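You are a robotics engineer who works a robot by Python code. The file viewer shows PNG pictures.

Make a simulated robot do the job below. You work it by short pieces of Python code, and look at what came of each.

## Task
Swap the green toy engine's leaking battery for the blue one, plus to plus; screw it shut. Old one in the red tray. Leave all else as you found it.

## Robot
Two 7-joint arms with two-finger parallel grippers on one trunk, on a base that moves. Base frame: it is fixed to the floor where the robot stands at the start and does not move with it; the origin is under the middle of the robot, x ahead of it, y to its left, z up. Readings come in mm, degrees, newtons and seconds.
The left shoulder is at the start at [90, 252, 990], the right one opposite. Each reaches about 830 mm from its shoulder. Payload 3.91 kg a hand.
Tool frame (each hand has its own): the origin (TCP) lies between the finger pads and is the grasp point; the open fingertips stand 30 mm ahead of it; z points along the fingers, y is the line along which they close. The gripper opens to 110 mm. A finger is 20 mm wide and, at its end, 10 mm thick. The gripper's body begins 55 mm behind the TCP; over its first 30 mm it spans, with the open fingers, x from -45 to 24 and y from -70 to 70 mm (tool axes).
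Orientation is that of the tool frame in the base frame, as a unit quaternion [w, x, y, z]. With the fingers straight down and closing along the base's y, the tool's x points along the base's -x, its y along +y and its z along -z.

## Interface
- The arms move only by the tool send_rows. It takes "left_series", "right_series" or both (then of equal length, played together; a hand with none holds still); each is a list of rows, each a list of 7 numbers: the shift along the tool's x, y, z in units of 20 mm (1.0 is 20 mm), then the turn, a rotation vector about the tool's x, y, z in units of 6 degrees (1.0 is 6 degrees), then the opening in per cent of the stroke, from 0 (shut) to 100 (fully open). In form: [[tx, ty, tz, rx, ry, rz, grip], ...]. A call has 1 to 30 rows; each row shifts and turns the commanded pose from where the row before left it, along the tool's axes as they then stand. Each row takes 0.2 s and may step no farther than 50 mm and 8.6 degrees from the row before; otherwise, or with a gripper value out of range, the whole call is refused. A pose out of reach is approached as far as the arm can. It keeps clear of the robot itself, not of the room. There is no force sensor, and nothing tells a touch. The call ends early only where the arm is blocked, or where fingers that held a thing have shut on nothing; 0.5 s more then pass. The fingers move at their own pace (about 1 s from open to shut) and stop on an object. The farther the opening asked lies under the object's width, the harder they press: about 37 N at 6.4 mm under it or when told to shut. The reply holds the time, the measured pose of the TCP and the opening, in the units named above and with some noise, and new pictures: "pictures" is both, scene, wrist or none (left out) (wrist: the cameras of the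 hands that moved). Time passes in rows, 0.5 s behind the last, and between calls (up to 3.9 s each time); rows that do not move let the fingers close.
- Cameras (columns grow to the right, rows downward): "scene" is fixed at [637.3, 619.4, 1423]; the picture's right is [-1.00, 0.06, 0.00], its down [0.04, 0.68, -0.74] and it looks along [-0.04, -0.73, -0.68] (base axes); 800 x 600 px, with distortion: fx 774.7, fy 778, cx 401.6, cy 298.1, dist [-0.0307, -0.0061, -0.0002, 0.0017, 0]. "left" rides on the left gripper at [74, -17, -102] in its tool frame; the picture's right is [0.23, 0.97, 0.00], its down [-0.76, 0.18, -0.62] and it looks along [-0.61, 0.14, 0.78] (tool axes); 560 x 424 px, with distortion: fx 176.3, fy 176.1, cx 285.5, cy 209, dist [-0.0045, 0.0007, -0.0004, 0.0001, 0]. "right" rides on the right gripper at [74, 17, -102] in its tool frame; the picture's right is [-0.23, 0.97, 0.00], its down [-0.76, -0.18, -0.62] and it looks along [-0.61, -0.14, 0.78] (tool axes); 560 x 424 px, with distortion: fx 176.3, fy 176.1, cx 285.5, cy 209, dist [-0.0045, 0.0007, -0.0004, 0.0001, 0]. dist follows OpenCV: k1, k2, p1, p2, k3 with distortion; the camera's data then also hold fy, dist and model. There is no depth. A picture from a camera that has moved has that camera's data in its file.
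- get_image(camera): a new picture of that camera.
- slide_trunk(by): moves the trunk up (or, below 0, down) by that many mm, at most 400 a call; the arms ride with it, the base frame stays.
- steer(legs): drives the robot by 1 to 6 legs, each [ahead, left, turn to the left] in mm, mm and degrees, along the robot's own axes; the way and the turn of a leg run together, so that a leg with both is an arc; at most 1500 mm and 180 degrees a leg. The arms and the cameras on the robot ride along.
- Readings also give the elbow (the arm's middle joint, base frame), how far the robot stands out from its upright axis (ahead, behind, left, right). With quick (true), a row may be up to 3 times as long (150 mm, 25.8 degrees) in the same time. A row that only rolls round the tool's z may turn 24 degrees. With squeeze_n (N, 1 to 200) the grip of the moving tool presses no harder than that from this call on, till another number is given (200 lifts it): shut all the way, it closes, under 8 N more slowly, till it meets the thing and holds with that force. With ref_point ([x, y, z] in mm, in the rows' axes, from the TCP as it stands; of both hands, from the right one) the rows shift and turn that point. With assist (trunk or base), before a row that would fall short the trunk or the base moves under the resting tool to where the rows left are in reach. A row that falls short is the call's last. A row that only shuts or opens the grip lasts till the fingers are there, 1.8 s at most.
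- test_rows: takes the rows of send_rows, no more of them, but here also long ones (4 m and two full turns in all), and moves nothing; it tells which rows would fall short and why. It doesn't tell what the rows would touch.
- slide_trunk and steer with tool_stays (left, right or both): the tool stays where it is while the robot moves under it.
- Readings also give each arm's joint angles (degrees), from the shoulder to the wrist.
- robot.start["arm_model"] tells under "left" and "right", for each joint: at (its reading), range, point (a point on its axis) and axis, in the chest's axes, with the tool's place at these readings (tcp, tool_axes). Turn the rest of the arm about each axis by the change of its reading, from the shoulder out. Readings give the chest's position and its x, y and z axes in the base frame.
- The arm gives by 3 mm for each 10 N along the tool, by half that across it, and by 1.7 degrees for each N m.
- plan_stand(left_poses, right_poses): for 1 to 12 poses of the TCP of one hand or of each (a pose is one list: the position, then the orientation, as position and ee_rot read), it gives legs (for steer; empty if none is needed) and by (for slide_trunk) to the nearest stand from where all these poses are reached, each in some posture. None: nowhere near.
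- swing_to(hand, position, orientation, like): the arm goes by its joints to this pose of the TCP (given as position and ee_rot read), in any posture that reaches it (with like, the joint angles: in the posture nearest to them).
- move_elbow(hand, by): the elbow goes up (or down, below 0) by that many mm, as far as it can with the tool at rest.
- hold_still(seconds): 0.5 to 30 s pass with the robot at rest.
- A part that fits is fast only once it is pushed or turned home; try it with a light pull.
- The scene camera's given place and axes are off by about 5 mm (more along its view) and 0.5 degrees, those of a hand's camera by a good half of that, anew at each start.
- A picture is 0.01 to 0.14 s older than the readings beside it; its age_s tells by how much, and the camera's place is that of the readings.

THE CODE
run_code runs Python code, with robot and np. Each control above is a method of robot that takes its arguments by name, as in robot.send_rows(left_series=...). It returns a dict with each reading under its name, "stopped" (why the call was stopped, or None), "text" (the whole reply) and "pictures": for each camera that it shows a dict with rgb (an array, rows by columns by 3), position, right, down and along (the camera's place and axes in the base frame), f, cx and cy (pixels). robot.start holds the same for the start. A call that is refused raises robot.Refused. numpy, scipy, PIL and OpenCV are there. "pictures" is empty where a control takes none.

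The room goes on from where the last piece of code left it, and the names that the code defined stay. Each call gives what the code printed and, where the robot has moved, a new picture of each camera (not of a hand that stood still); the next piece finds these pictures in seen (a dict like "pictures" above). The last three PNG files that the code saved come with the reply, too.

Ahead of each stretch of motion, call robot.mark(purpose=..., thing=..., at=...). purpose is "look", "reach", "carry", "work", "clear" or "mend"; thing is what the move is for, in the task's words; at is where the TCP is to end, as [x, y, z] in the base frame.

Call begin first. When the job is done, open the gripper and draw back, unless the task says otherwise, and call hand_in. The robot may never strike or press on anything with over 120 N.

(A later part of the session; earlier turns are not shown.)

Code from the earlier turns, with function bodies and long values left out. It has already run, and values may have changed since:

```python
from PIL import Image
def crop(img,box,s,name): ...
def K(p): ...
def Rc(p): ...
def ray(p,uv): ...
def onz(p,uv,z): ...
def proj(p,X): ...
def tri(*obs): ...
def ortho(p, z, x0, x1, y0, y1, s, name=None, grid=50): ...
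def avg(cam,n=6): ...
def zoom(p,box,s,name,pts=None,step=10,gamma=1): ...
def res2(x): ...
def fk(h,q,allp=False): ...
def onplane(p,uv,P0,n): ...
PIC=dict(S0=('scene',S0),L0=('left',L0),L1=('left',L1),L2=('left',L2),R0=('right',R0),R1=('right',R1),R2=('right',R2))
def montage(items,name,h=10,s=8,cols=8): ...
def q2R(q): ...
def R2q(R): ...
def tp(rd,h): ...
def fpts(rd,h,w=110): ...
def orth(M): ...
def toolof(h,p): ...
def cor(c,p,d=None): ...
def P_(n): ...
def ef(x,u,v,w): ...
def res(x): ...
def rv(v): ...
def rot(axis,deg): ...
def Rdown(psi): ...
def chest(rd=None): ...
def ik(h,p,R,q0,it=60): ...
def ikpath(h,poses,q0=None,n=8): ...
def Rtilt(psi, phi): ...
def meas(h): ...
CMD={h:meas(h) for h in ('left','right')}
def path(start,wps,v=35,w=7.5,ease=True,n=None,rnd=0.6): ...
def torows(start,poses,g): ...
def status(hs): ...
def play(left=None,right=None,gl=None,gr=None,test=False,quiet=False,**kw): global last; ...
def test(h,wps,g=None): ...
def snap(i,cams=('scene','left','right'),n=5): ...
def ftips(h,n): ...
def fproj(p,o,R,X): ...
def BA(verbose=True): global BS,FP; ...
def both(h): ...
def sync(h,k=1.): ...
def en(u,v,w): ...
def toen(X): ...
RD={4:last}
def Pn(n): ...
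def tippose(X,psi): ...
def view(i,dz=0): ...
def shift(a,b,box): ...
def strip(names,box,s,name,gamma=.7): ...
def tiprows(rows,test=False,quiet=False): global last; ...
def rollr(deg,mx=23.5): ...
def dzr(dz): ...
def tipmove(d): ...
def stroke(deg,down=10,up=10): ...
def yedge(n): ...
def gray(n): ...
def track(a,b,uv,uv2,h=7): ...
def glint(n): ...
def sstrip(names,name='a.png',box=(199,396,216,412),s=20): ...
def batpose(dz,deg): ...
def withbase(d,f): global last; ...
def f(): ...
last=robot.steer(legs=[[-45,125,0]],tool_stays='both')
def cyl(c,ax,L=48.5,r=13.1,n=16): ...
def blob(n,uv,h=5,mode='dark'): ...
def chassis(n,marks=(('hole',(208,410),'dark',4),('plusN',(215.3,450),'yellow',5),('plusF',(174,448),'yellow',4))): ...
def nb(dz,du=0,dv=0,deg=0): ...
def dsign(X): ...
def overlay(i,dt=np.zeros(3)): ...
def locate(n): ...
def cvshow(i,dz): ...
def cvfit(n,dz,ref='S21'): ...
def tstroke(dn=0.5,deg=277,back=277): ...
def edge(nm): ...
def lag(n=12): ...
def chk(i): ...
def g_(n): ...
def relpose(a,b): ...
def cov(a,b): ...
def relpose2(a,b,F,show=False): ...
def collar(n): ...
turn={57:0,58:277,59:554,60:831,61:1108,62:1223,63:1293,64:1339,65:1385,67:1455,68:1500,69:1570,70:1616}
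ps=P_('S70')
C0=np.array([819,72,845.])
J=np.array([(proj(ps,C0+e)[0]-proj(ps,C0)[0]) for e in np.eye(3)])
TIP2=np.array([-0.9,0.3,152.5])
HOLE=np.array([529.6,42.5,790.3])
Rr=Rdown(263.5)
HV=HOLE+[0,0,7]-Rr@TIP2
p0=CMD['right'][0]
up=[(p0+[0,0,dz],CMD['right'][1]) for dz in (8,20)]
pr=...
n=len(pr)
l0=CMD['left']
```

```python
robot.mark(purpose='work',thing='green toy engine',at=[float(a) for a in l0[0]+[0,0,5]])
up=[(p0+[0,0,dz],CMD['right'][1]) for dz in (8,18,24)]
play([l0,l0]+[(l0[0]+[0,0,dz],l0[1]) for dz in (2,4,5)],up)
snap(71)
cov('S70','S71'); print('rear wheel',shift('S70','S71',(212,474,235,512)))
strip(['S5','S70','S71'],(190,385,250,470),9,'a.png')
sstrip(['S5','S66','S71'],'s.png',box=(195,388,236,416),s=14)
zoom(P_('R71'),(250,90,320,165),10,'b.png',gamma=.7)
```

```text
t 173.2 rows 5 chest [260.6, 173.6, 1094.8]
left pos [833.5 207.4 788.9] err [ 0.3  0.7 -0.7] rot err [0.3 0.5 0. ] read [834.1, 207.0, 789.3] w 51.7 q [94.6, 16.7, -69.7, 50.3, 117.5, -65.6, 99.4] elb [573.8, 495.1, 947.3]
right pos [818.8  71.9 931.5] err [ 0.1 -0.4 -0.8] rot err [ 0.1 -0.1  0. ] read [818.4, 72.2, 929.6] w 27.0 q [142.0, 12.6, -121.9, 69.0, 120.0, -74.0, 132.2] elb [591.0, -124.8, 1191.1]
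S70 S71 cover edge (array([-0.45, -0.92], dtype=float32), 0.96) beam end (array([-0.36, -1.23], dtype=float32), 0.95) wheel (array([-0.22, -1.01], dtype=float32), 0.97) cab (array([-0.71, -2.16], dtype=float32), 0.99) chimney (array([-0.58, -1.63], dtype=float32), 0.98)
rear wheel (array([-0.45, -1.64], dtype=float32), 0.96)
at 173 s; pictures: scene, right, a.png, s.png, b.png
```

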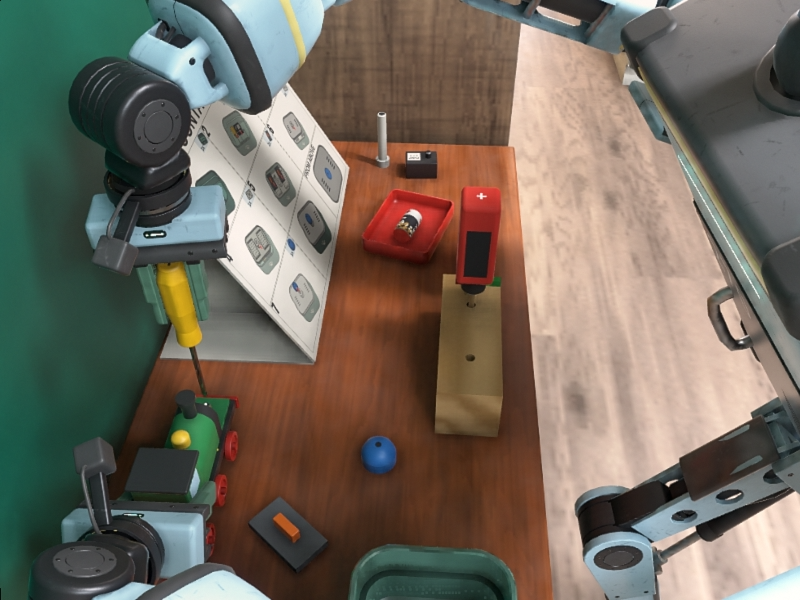

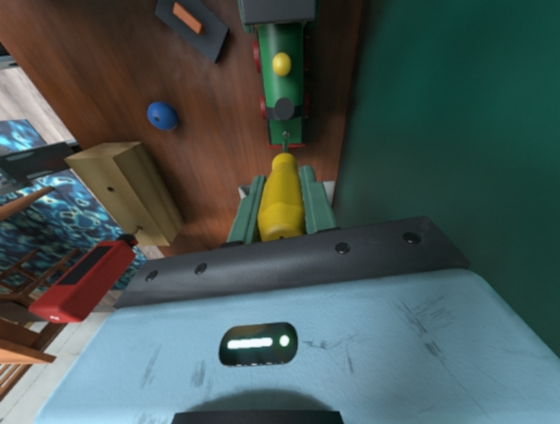

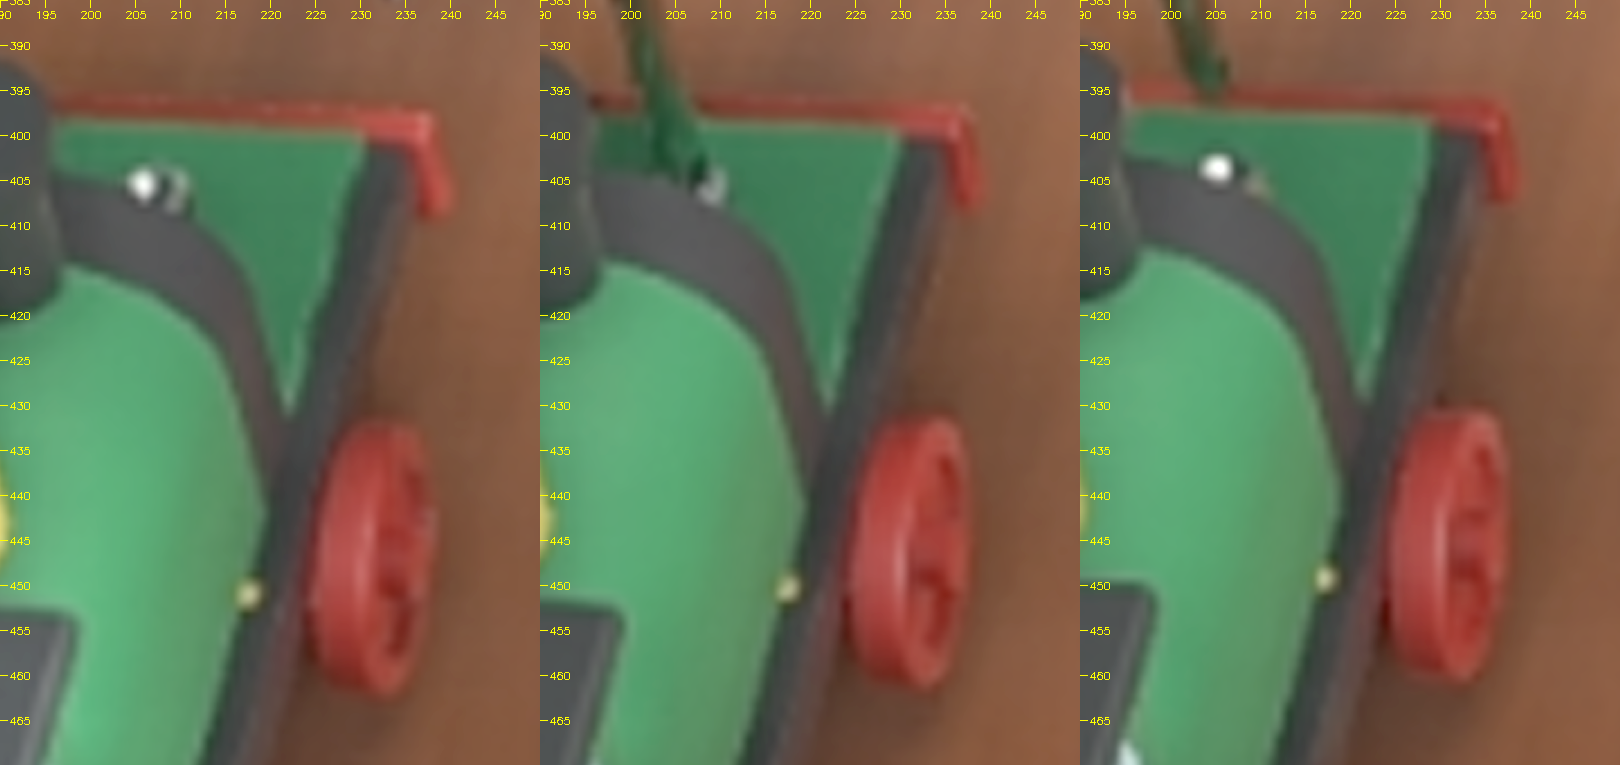

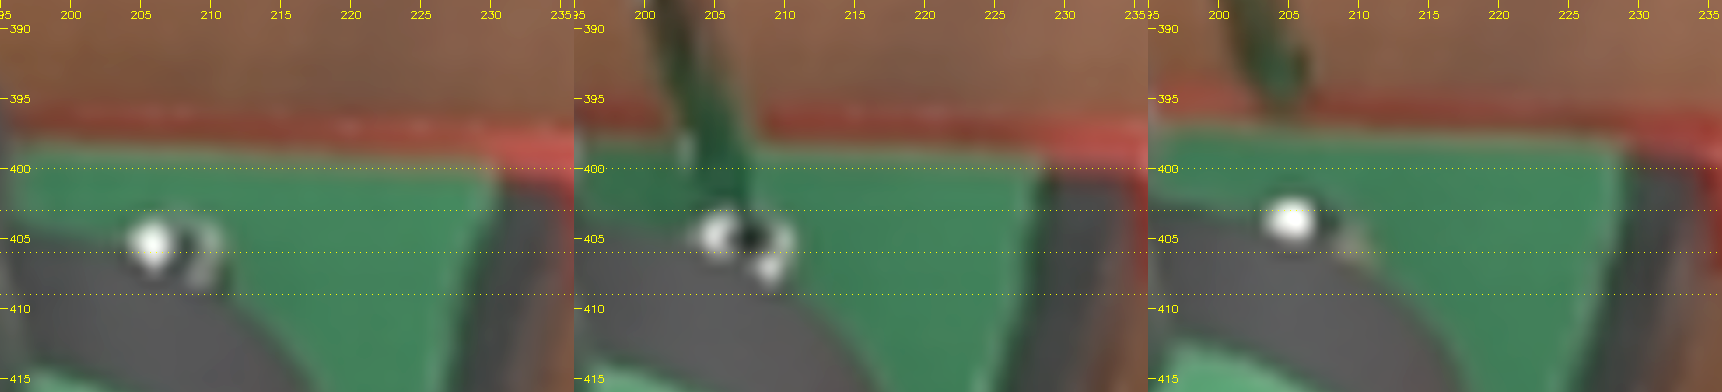

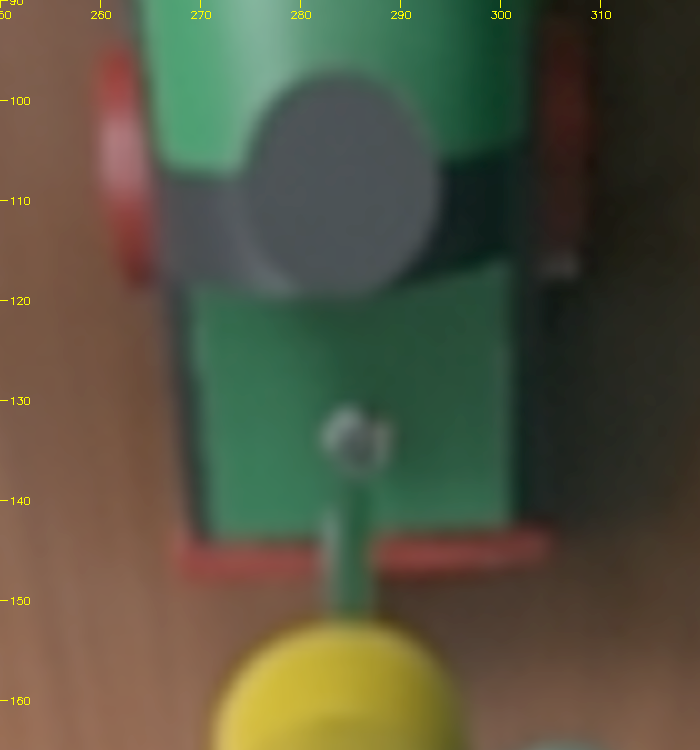

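```python
robot.mark(purpose='carry',thing='yellow screwdriver',at=[float(HV[0]),float(HV[1]),877.5])
pr=path(CMD['right'],[(p0+[-10,-2,48],Rdown(104)),(np.array([720,60,972.]),Rdown(165)),(HV+[25,3,20],Rdown(253)),(HV,Rr)],v=30,w=8.2)
pl=[(l0[0]+[0,0,dz],l0[1]) for dz in (3.5,1.8,0.3)]
play(pl,pr)
snap(72); RD[72]=last
t,R=toolof('right',PIC['R72'][1]); X=t+R@TIP2; print(X)
zoom(P_('S72'),(450,325,492,372),16,'a.png',proj(P_('S72'),[X,HOLE]))
zoom(P_('R72'),(262,112,308,160),16,'b.png',proj(P_('R72'),[X,HOLE]),gamma=.7)
cov('S70','S72')
```

```text
t 178.2 rows 22 chest [260.4, 173.9, 1097.4]
left pos [832.9 207.4 785.7] err [-0.3  0.8  0.8] rot err [-0.2  0.4  0. ] read [835.1, 207.3, 786.0] w 51.7 q [94.0, 16.2, -69.3, 49.1, 117.8, -65.8, 98.1] elb [575.5, 491.8, 948.2]
right pos [530.6  42.6 949.7] err [ 0.8  1.  -0.1] rot err [0.1 0.1 0.1] read [530.3, 42.4, 947.2] w 27.0 q [144.8, 38.1, -102.7, 138.2, 104.9, -78.0, 12.6] elb [535.9, -263.3, 1195.4]
[530.071  43.848 797.196]
S70 S72 cover edge (array([-0.31, -0.39], dtype=float32), 0.97) beam end (array([-0.66,  0.22], dtype=float32), 0.92) wheel (array([-0.17, -0.33], dtype=float32), 0.98) cab (array([-0.48, -0.24], dtype=float32), 0.99) chimney (array([-0.5 , -0.27], dtype=float32), 0.99)
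at 178 s; pictures: scene, right, a.png, b.png
```

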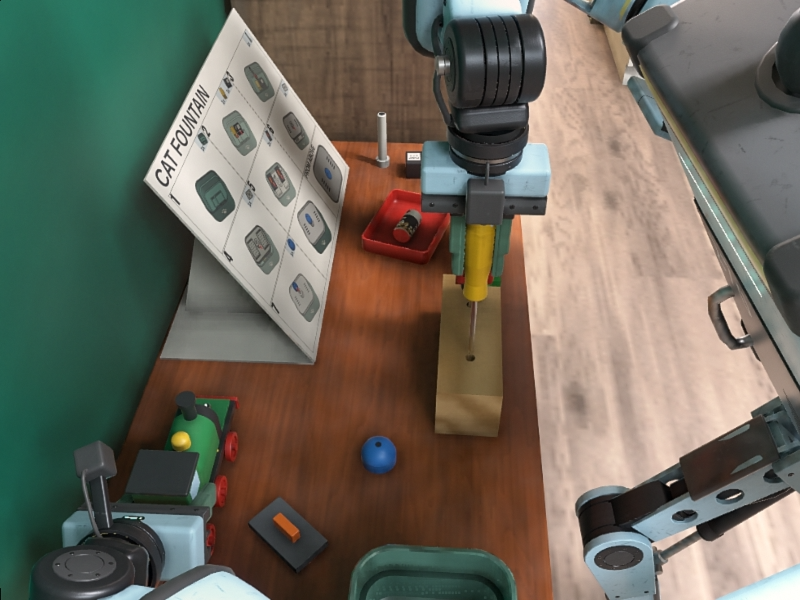

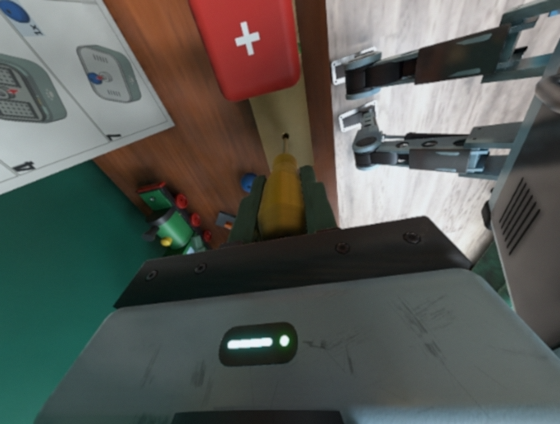

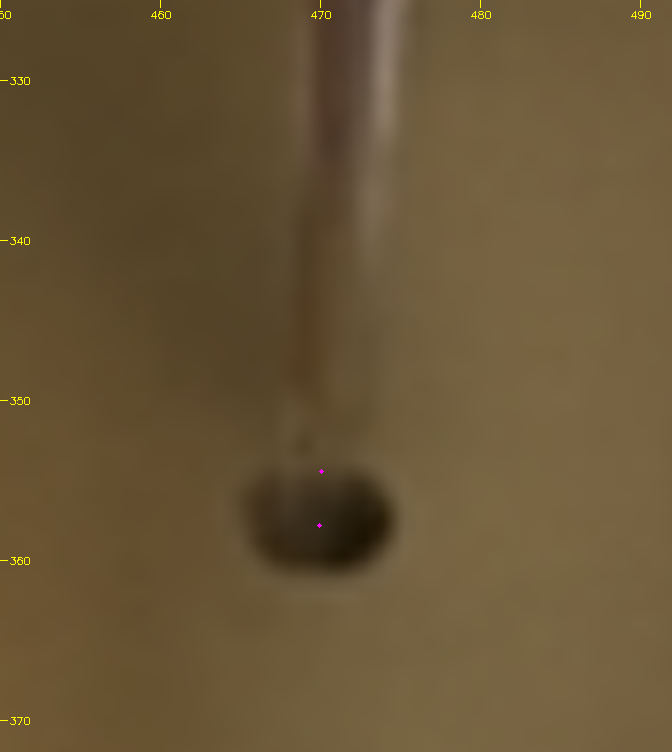

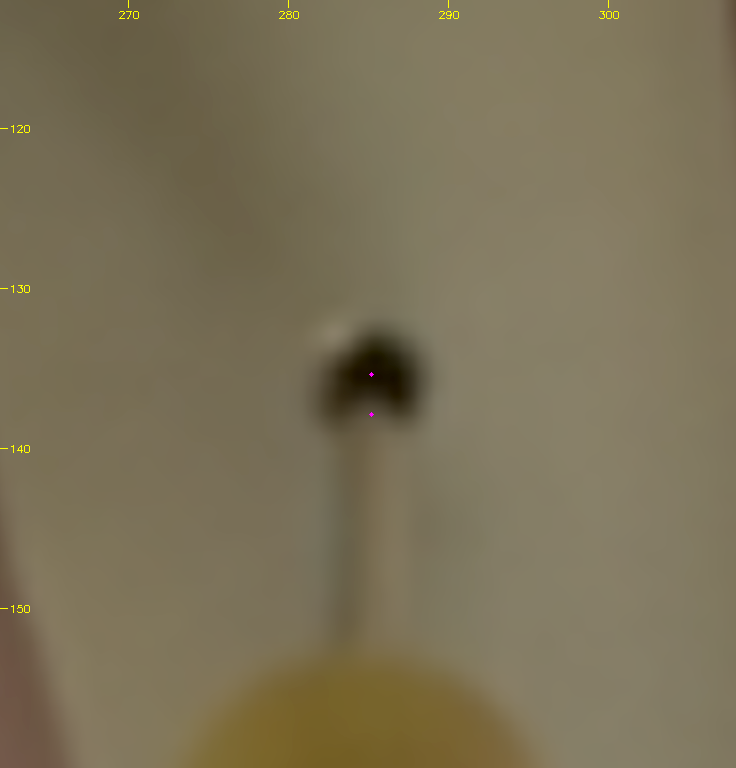

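```python
END=HV+[-0.2,-0.5,0]; END[2]=877.3
pr=[(np.array([END[0],END[1],z]),Rr) for z in (944,935,920,902,888,880.5,877.3)]
play(None,pr)
snap(73); RD[73]=last
strip(['S54','S73'],(435,255,515,385),6,'a.png')
strip(['R72','R73'],(240,125,330,245),5,'b.png')
```

```text
t 179.8 rows 7 chest [260.2, 173.8, 1097.2]
right pos [530.3  41.6 878.6] err [0.7 0.5 1.3] rot err [-0.1  0.1 -0.1] read [530.9, 41.9, 878.0] w 27.0 q [137.2, 36.2, -110.8, 138.9, 90.9, -73.0, 16.5] elb [555.3, -254.3, 1158.1]
at 180 s; pictures: scene, right, a.png, b.png
```

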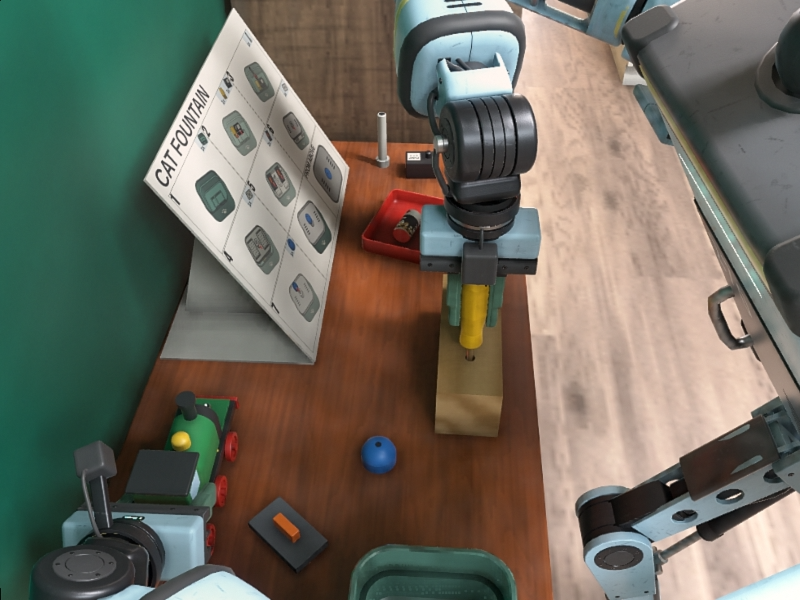

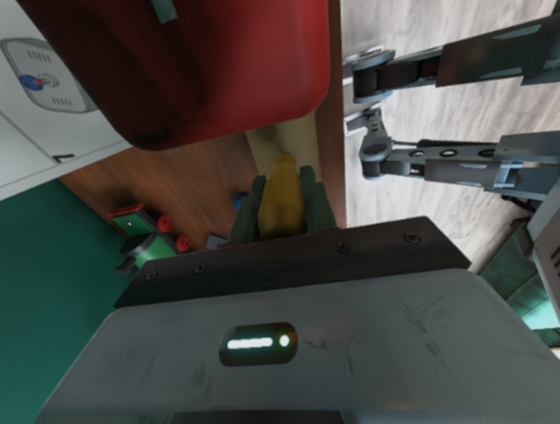

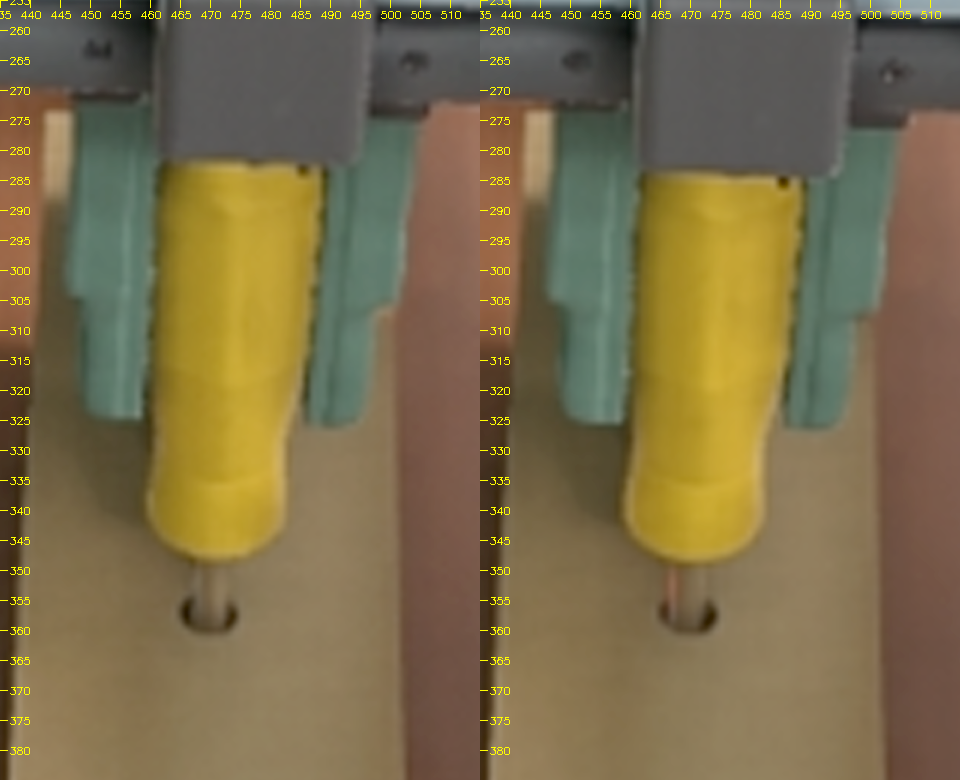

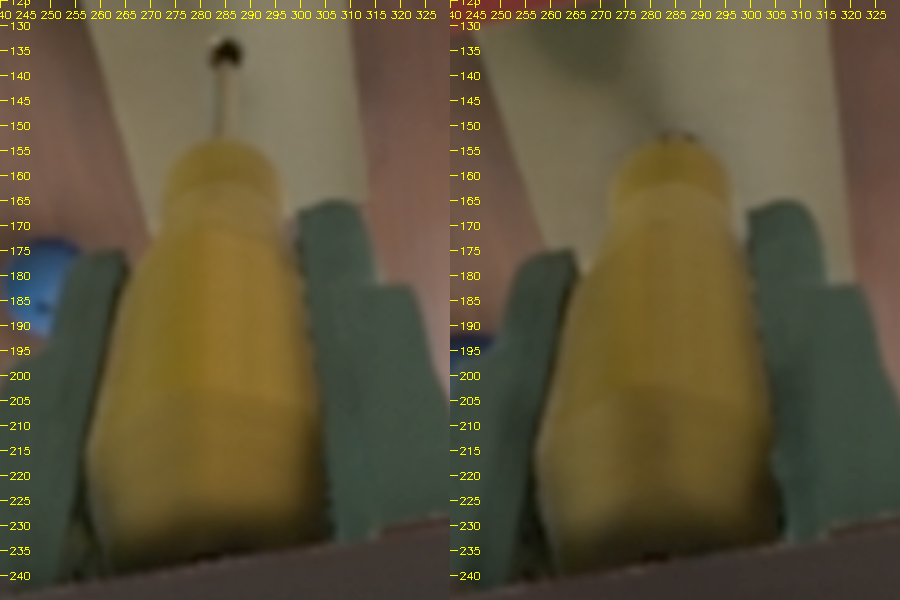

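```python
l1=CMD['left']; r1_=CMD['right']
pl=[l1]*4+path(l1,[(l1[0]+[4,42,36],None),(l1[0]+[-8,70,135],None)],v=24)
pr=[r1_]*4+path(r1_,[(r1_[0]+[0,0,95],None),(r1_[0]+[4,0,150],None)],v=24)
print(len(pl),len(pr))
t1=robot.test_rows(left_series=torows(l1,pl,68))['text']; t2=robot.test_rows(right_series=torows(r1_,pr,45))['text']; print(t1,t2)
if 'every row' in t1 and 'every row' in t2:
    robot.mark(purpose='clear',thing='yellow screwdriver and green toy engine',at=[float(a) for a in pr[-1][0]])
    play(pl,pr,68,45)
    snap(74); RD[74]=last
    Image.fromarray(np.hstack([PIC['S0'][1]['rgb'],PIC['S74'][1]['rgb']])).save('a.png')
    strip(['S0','S74'],(105,380,265,570),5,'b.png')
    strip(['S0','S74'],(350,100,530,450),3,'c.png')
```

```text
12 12
every row is in reach every row is in reach
t 183.1 rows 12 chest [259.9, 174.4, 1096.4]
left pos [826.5 277.5 920.7] err [1.4 0.9 0.8] rot err [-0.1  0.5  0. ] read [826.6, 277.6, 919.4] w 74.7 q [102.9, 30.4, -66.4, 66.8, 120.5, -72.8, 111.4] elb [568.3, 571.4, 1005.3]
right pos [ 533.1   42.5 1028.5] err [-0.5  1.4  1.2] rot err [-0.   0.2 -0.1] read [534.8, 42.1, 1027.2] w 49.8 q [151.9, 39.2, -94.2, 132.6, 118.5, -85.6, 7.8] elb [514.2, -263.7, 1227.3]
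at 183 s; pictures: scene, right, left, a.png, b.png, c.png
```

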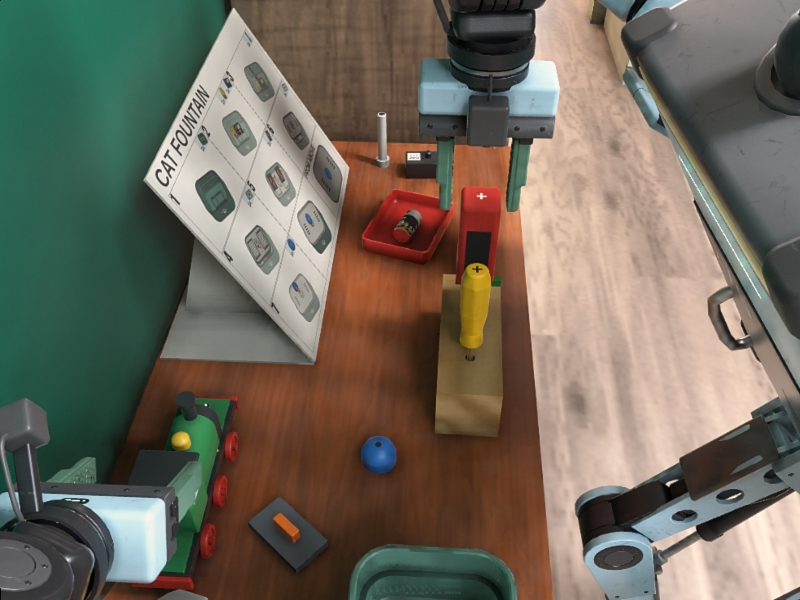

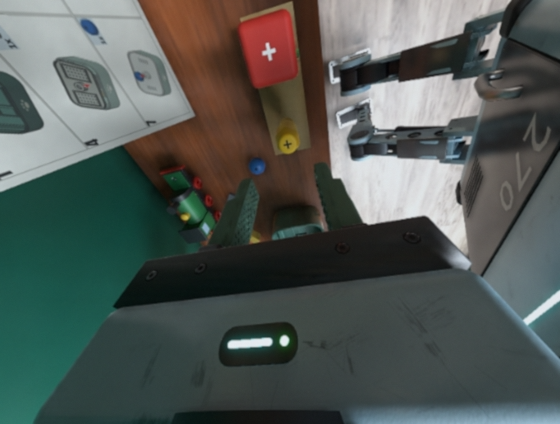

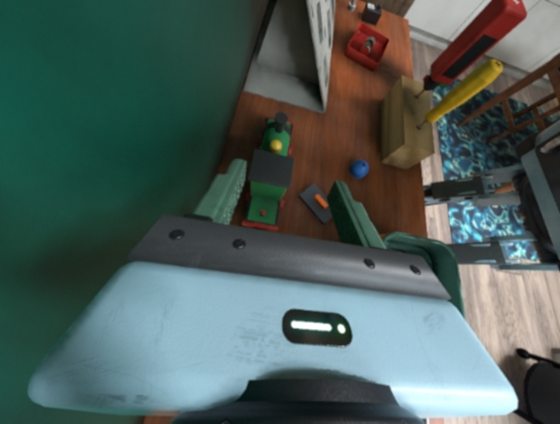

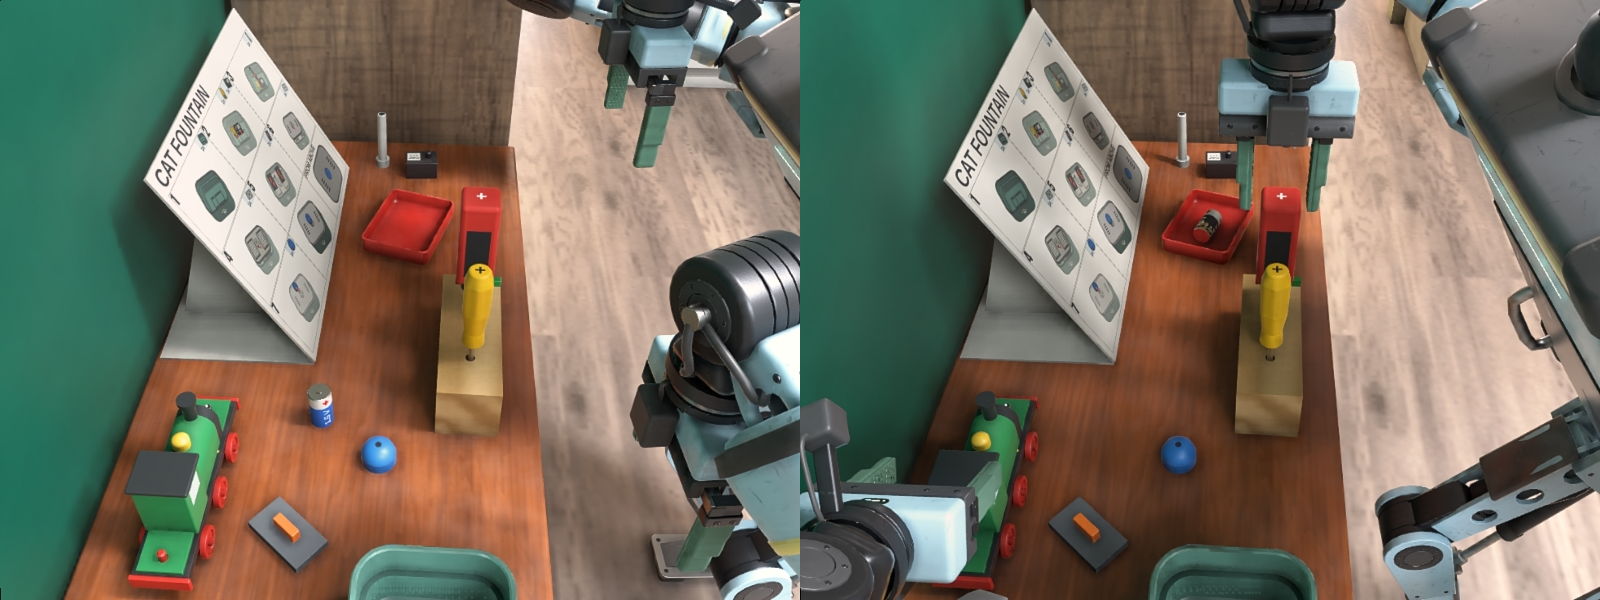

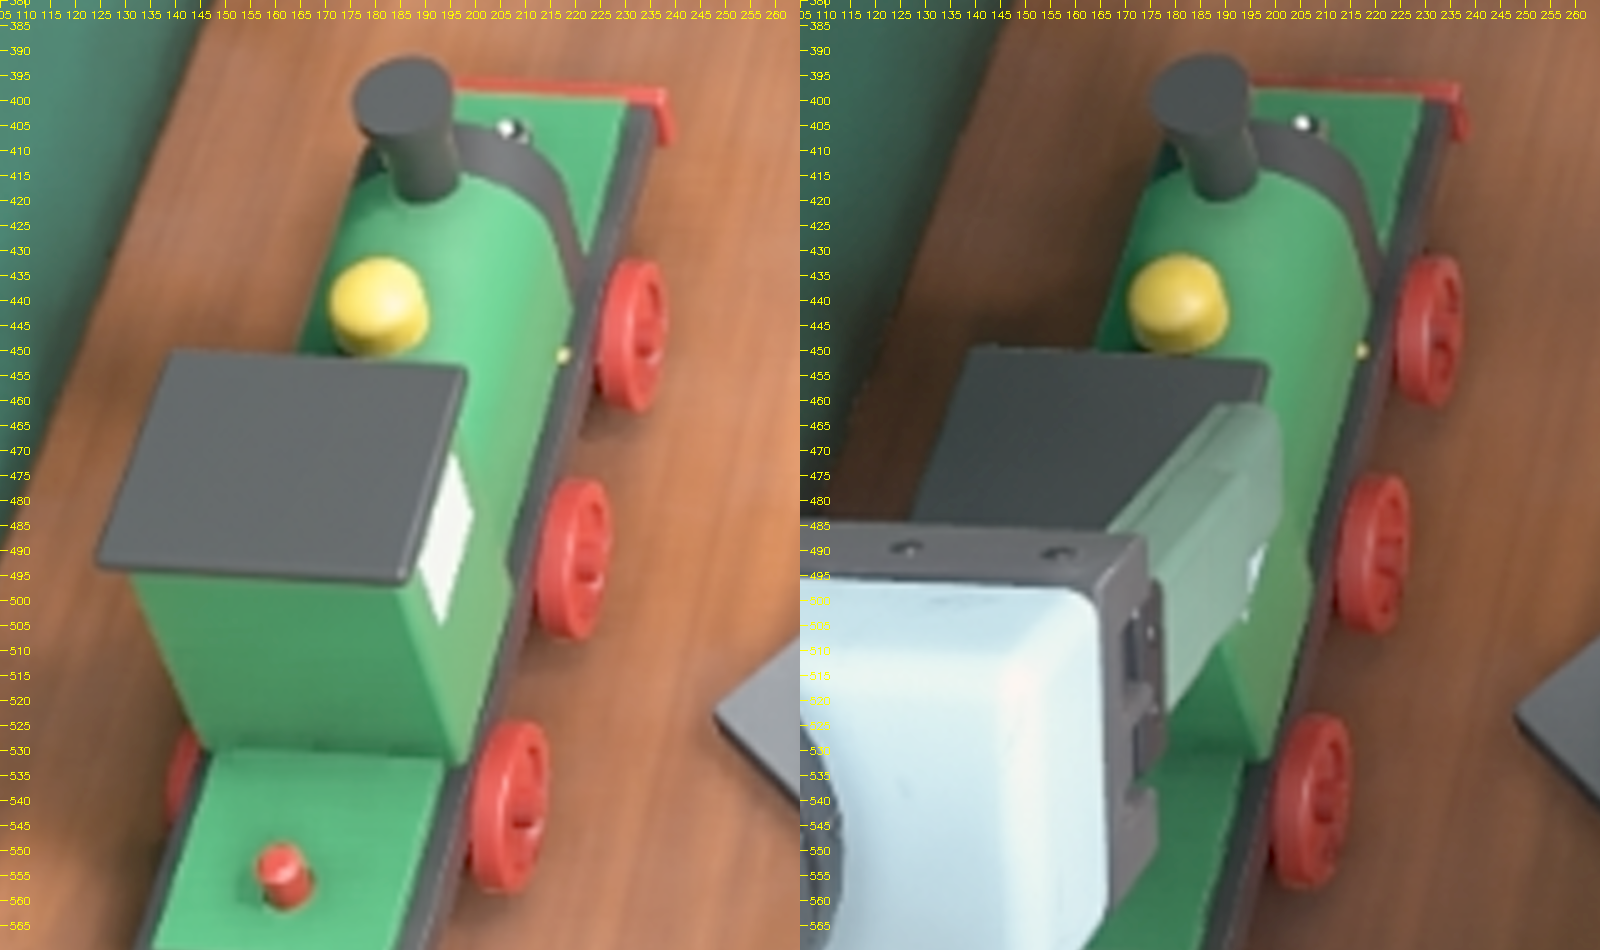

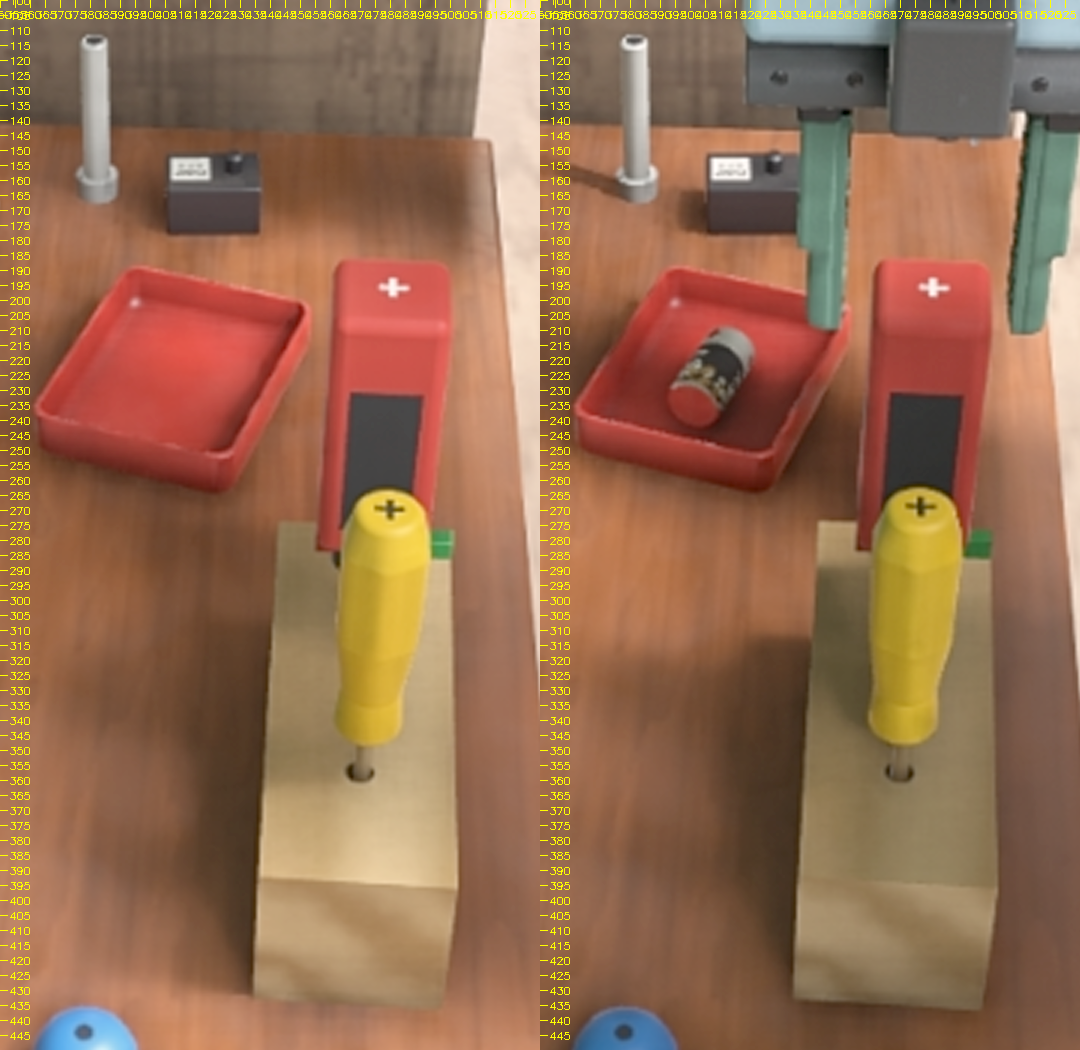

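```python
zoom(P_('L74'),(225,100,310,240),7,'a.png',gamma=.7)
strip(['S0','S74'],(120,520,225,598),7,'b.png')
```

```text
at 183 s; pictures: a.png, b.png
```

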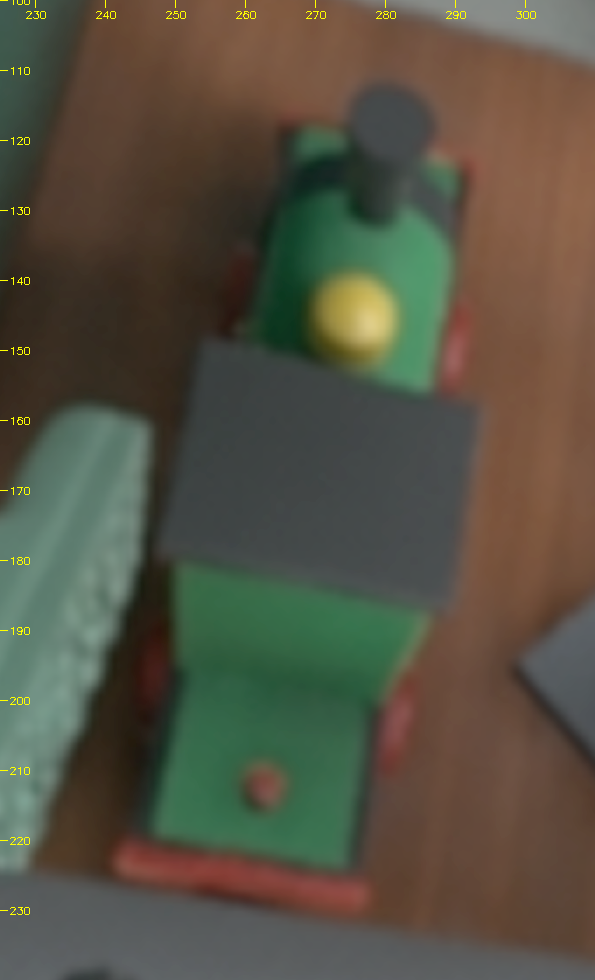

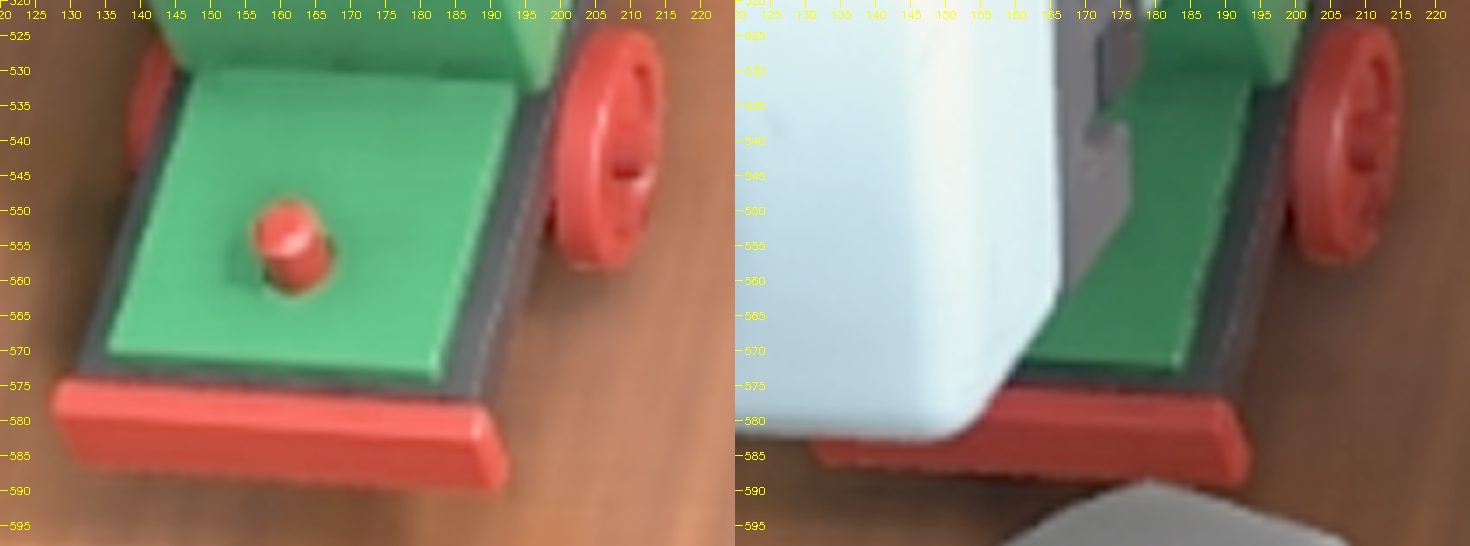

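Request:
hand_in()

```text
Handed in.
```

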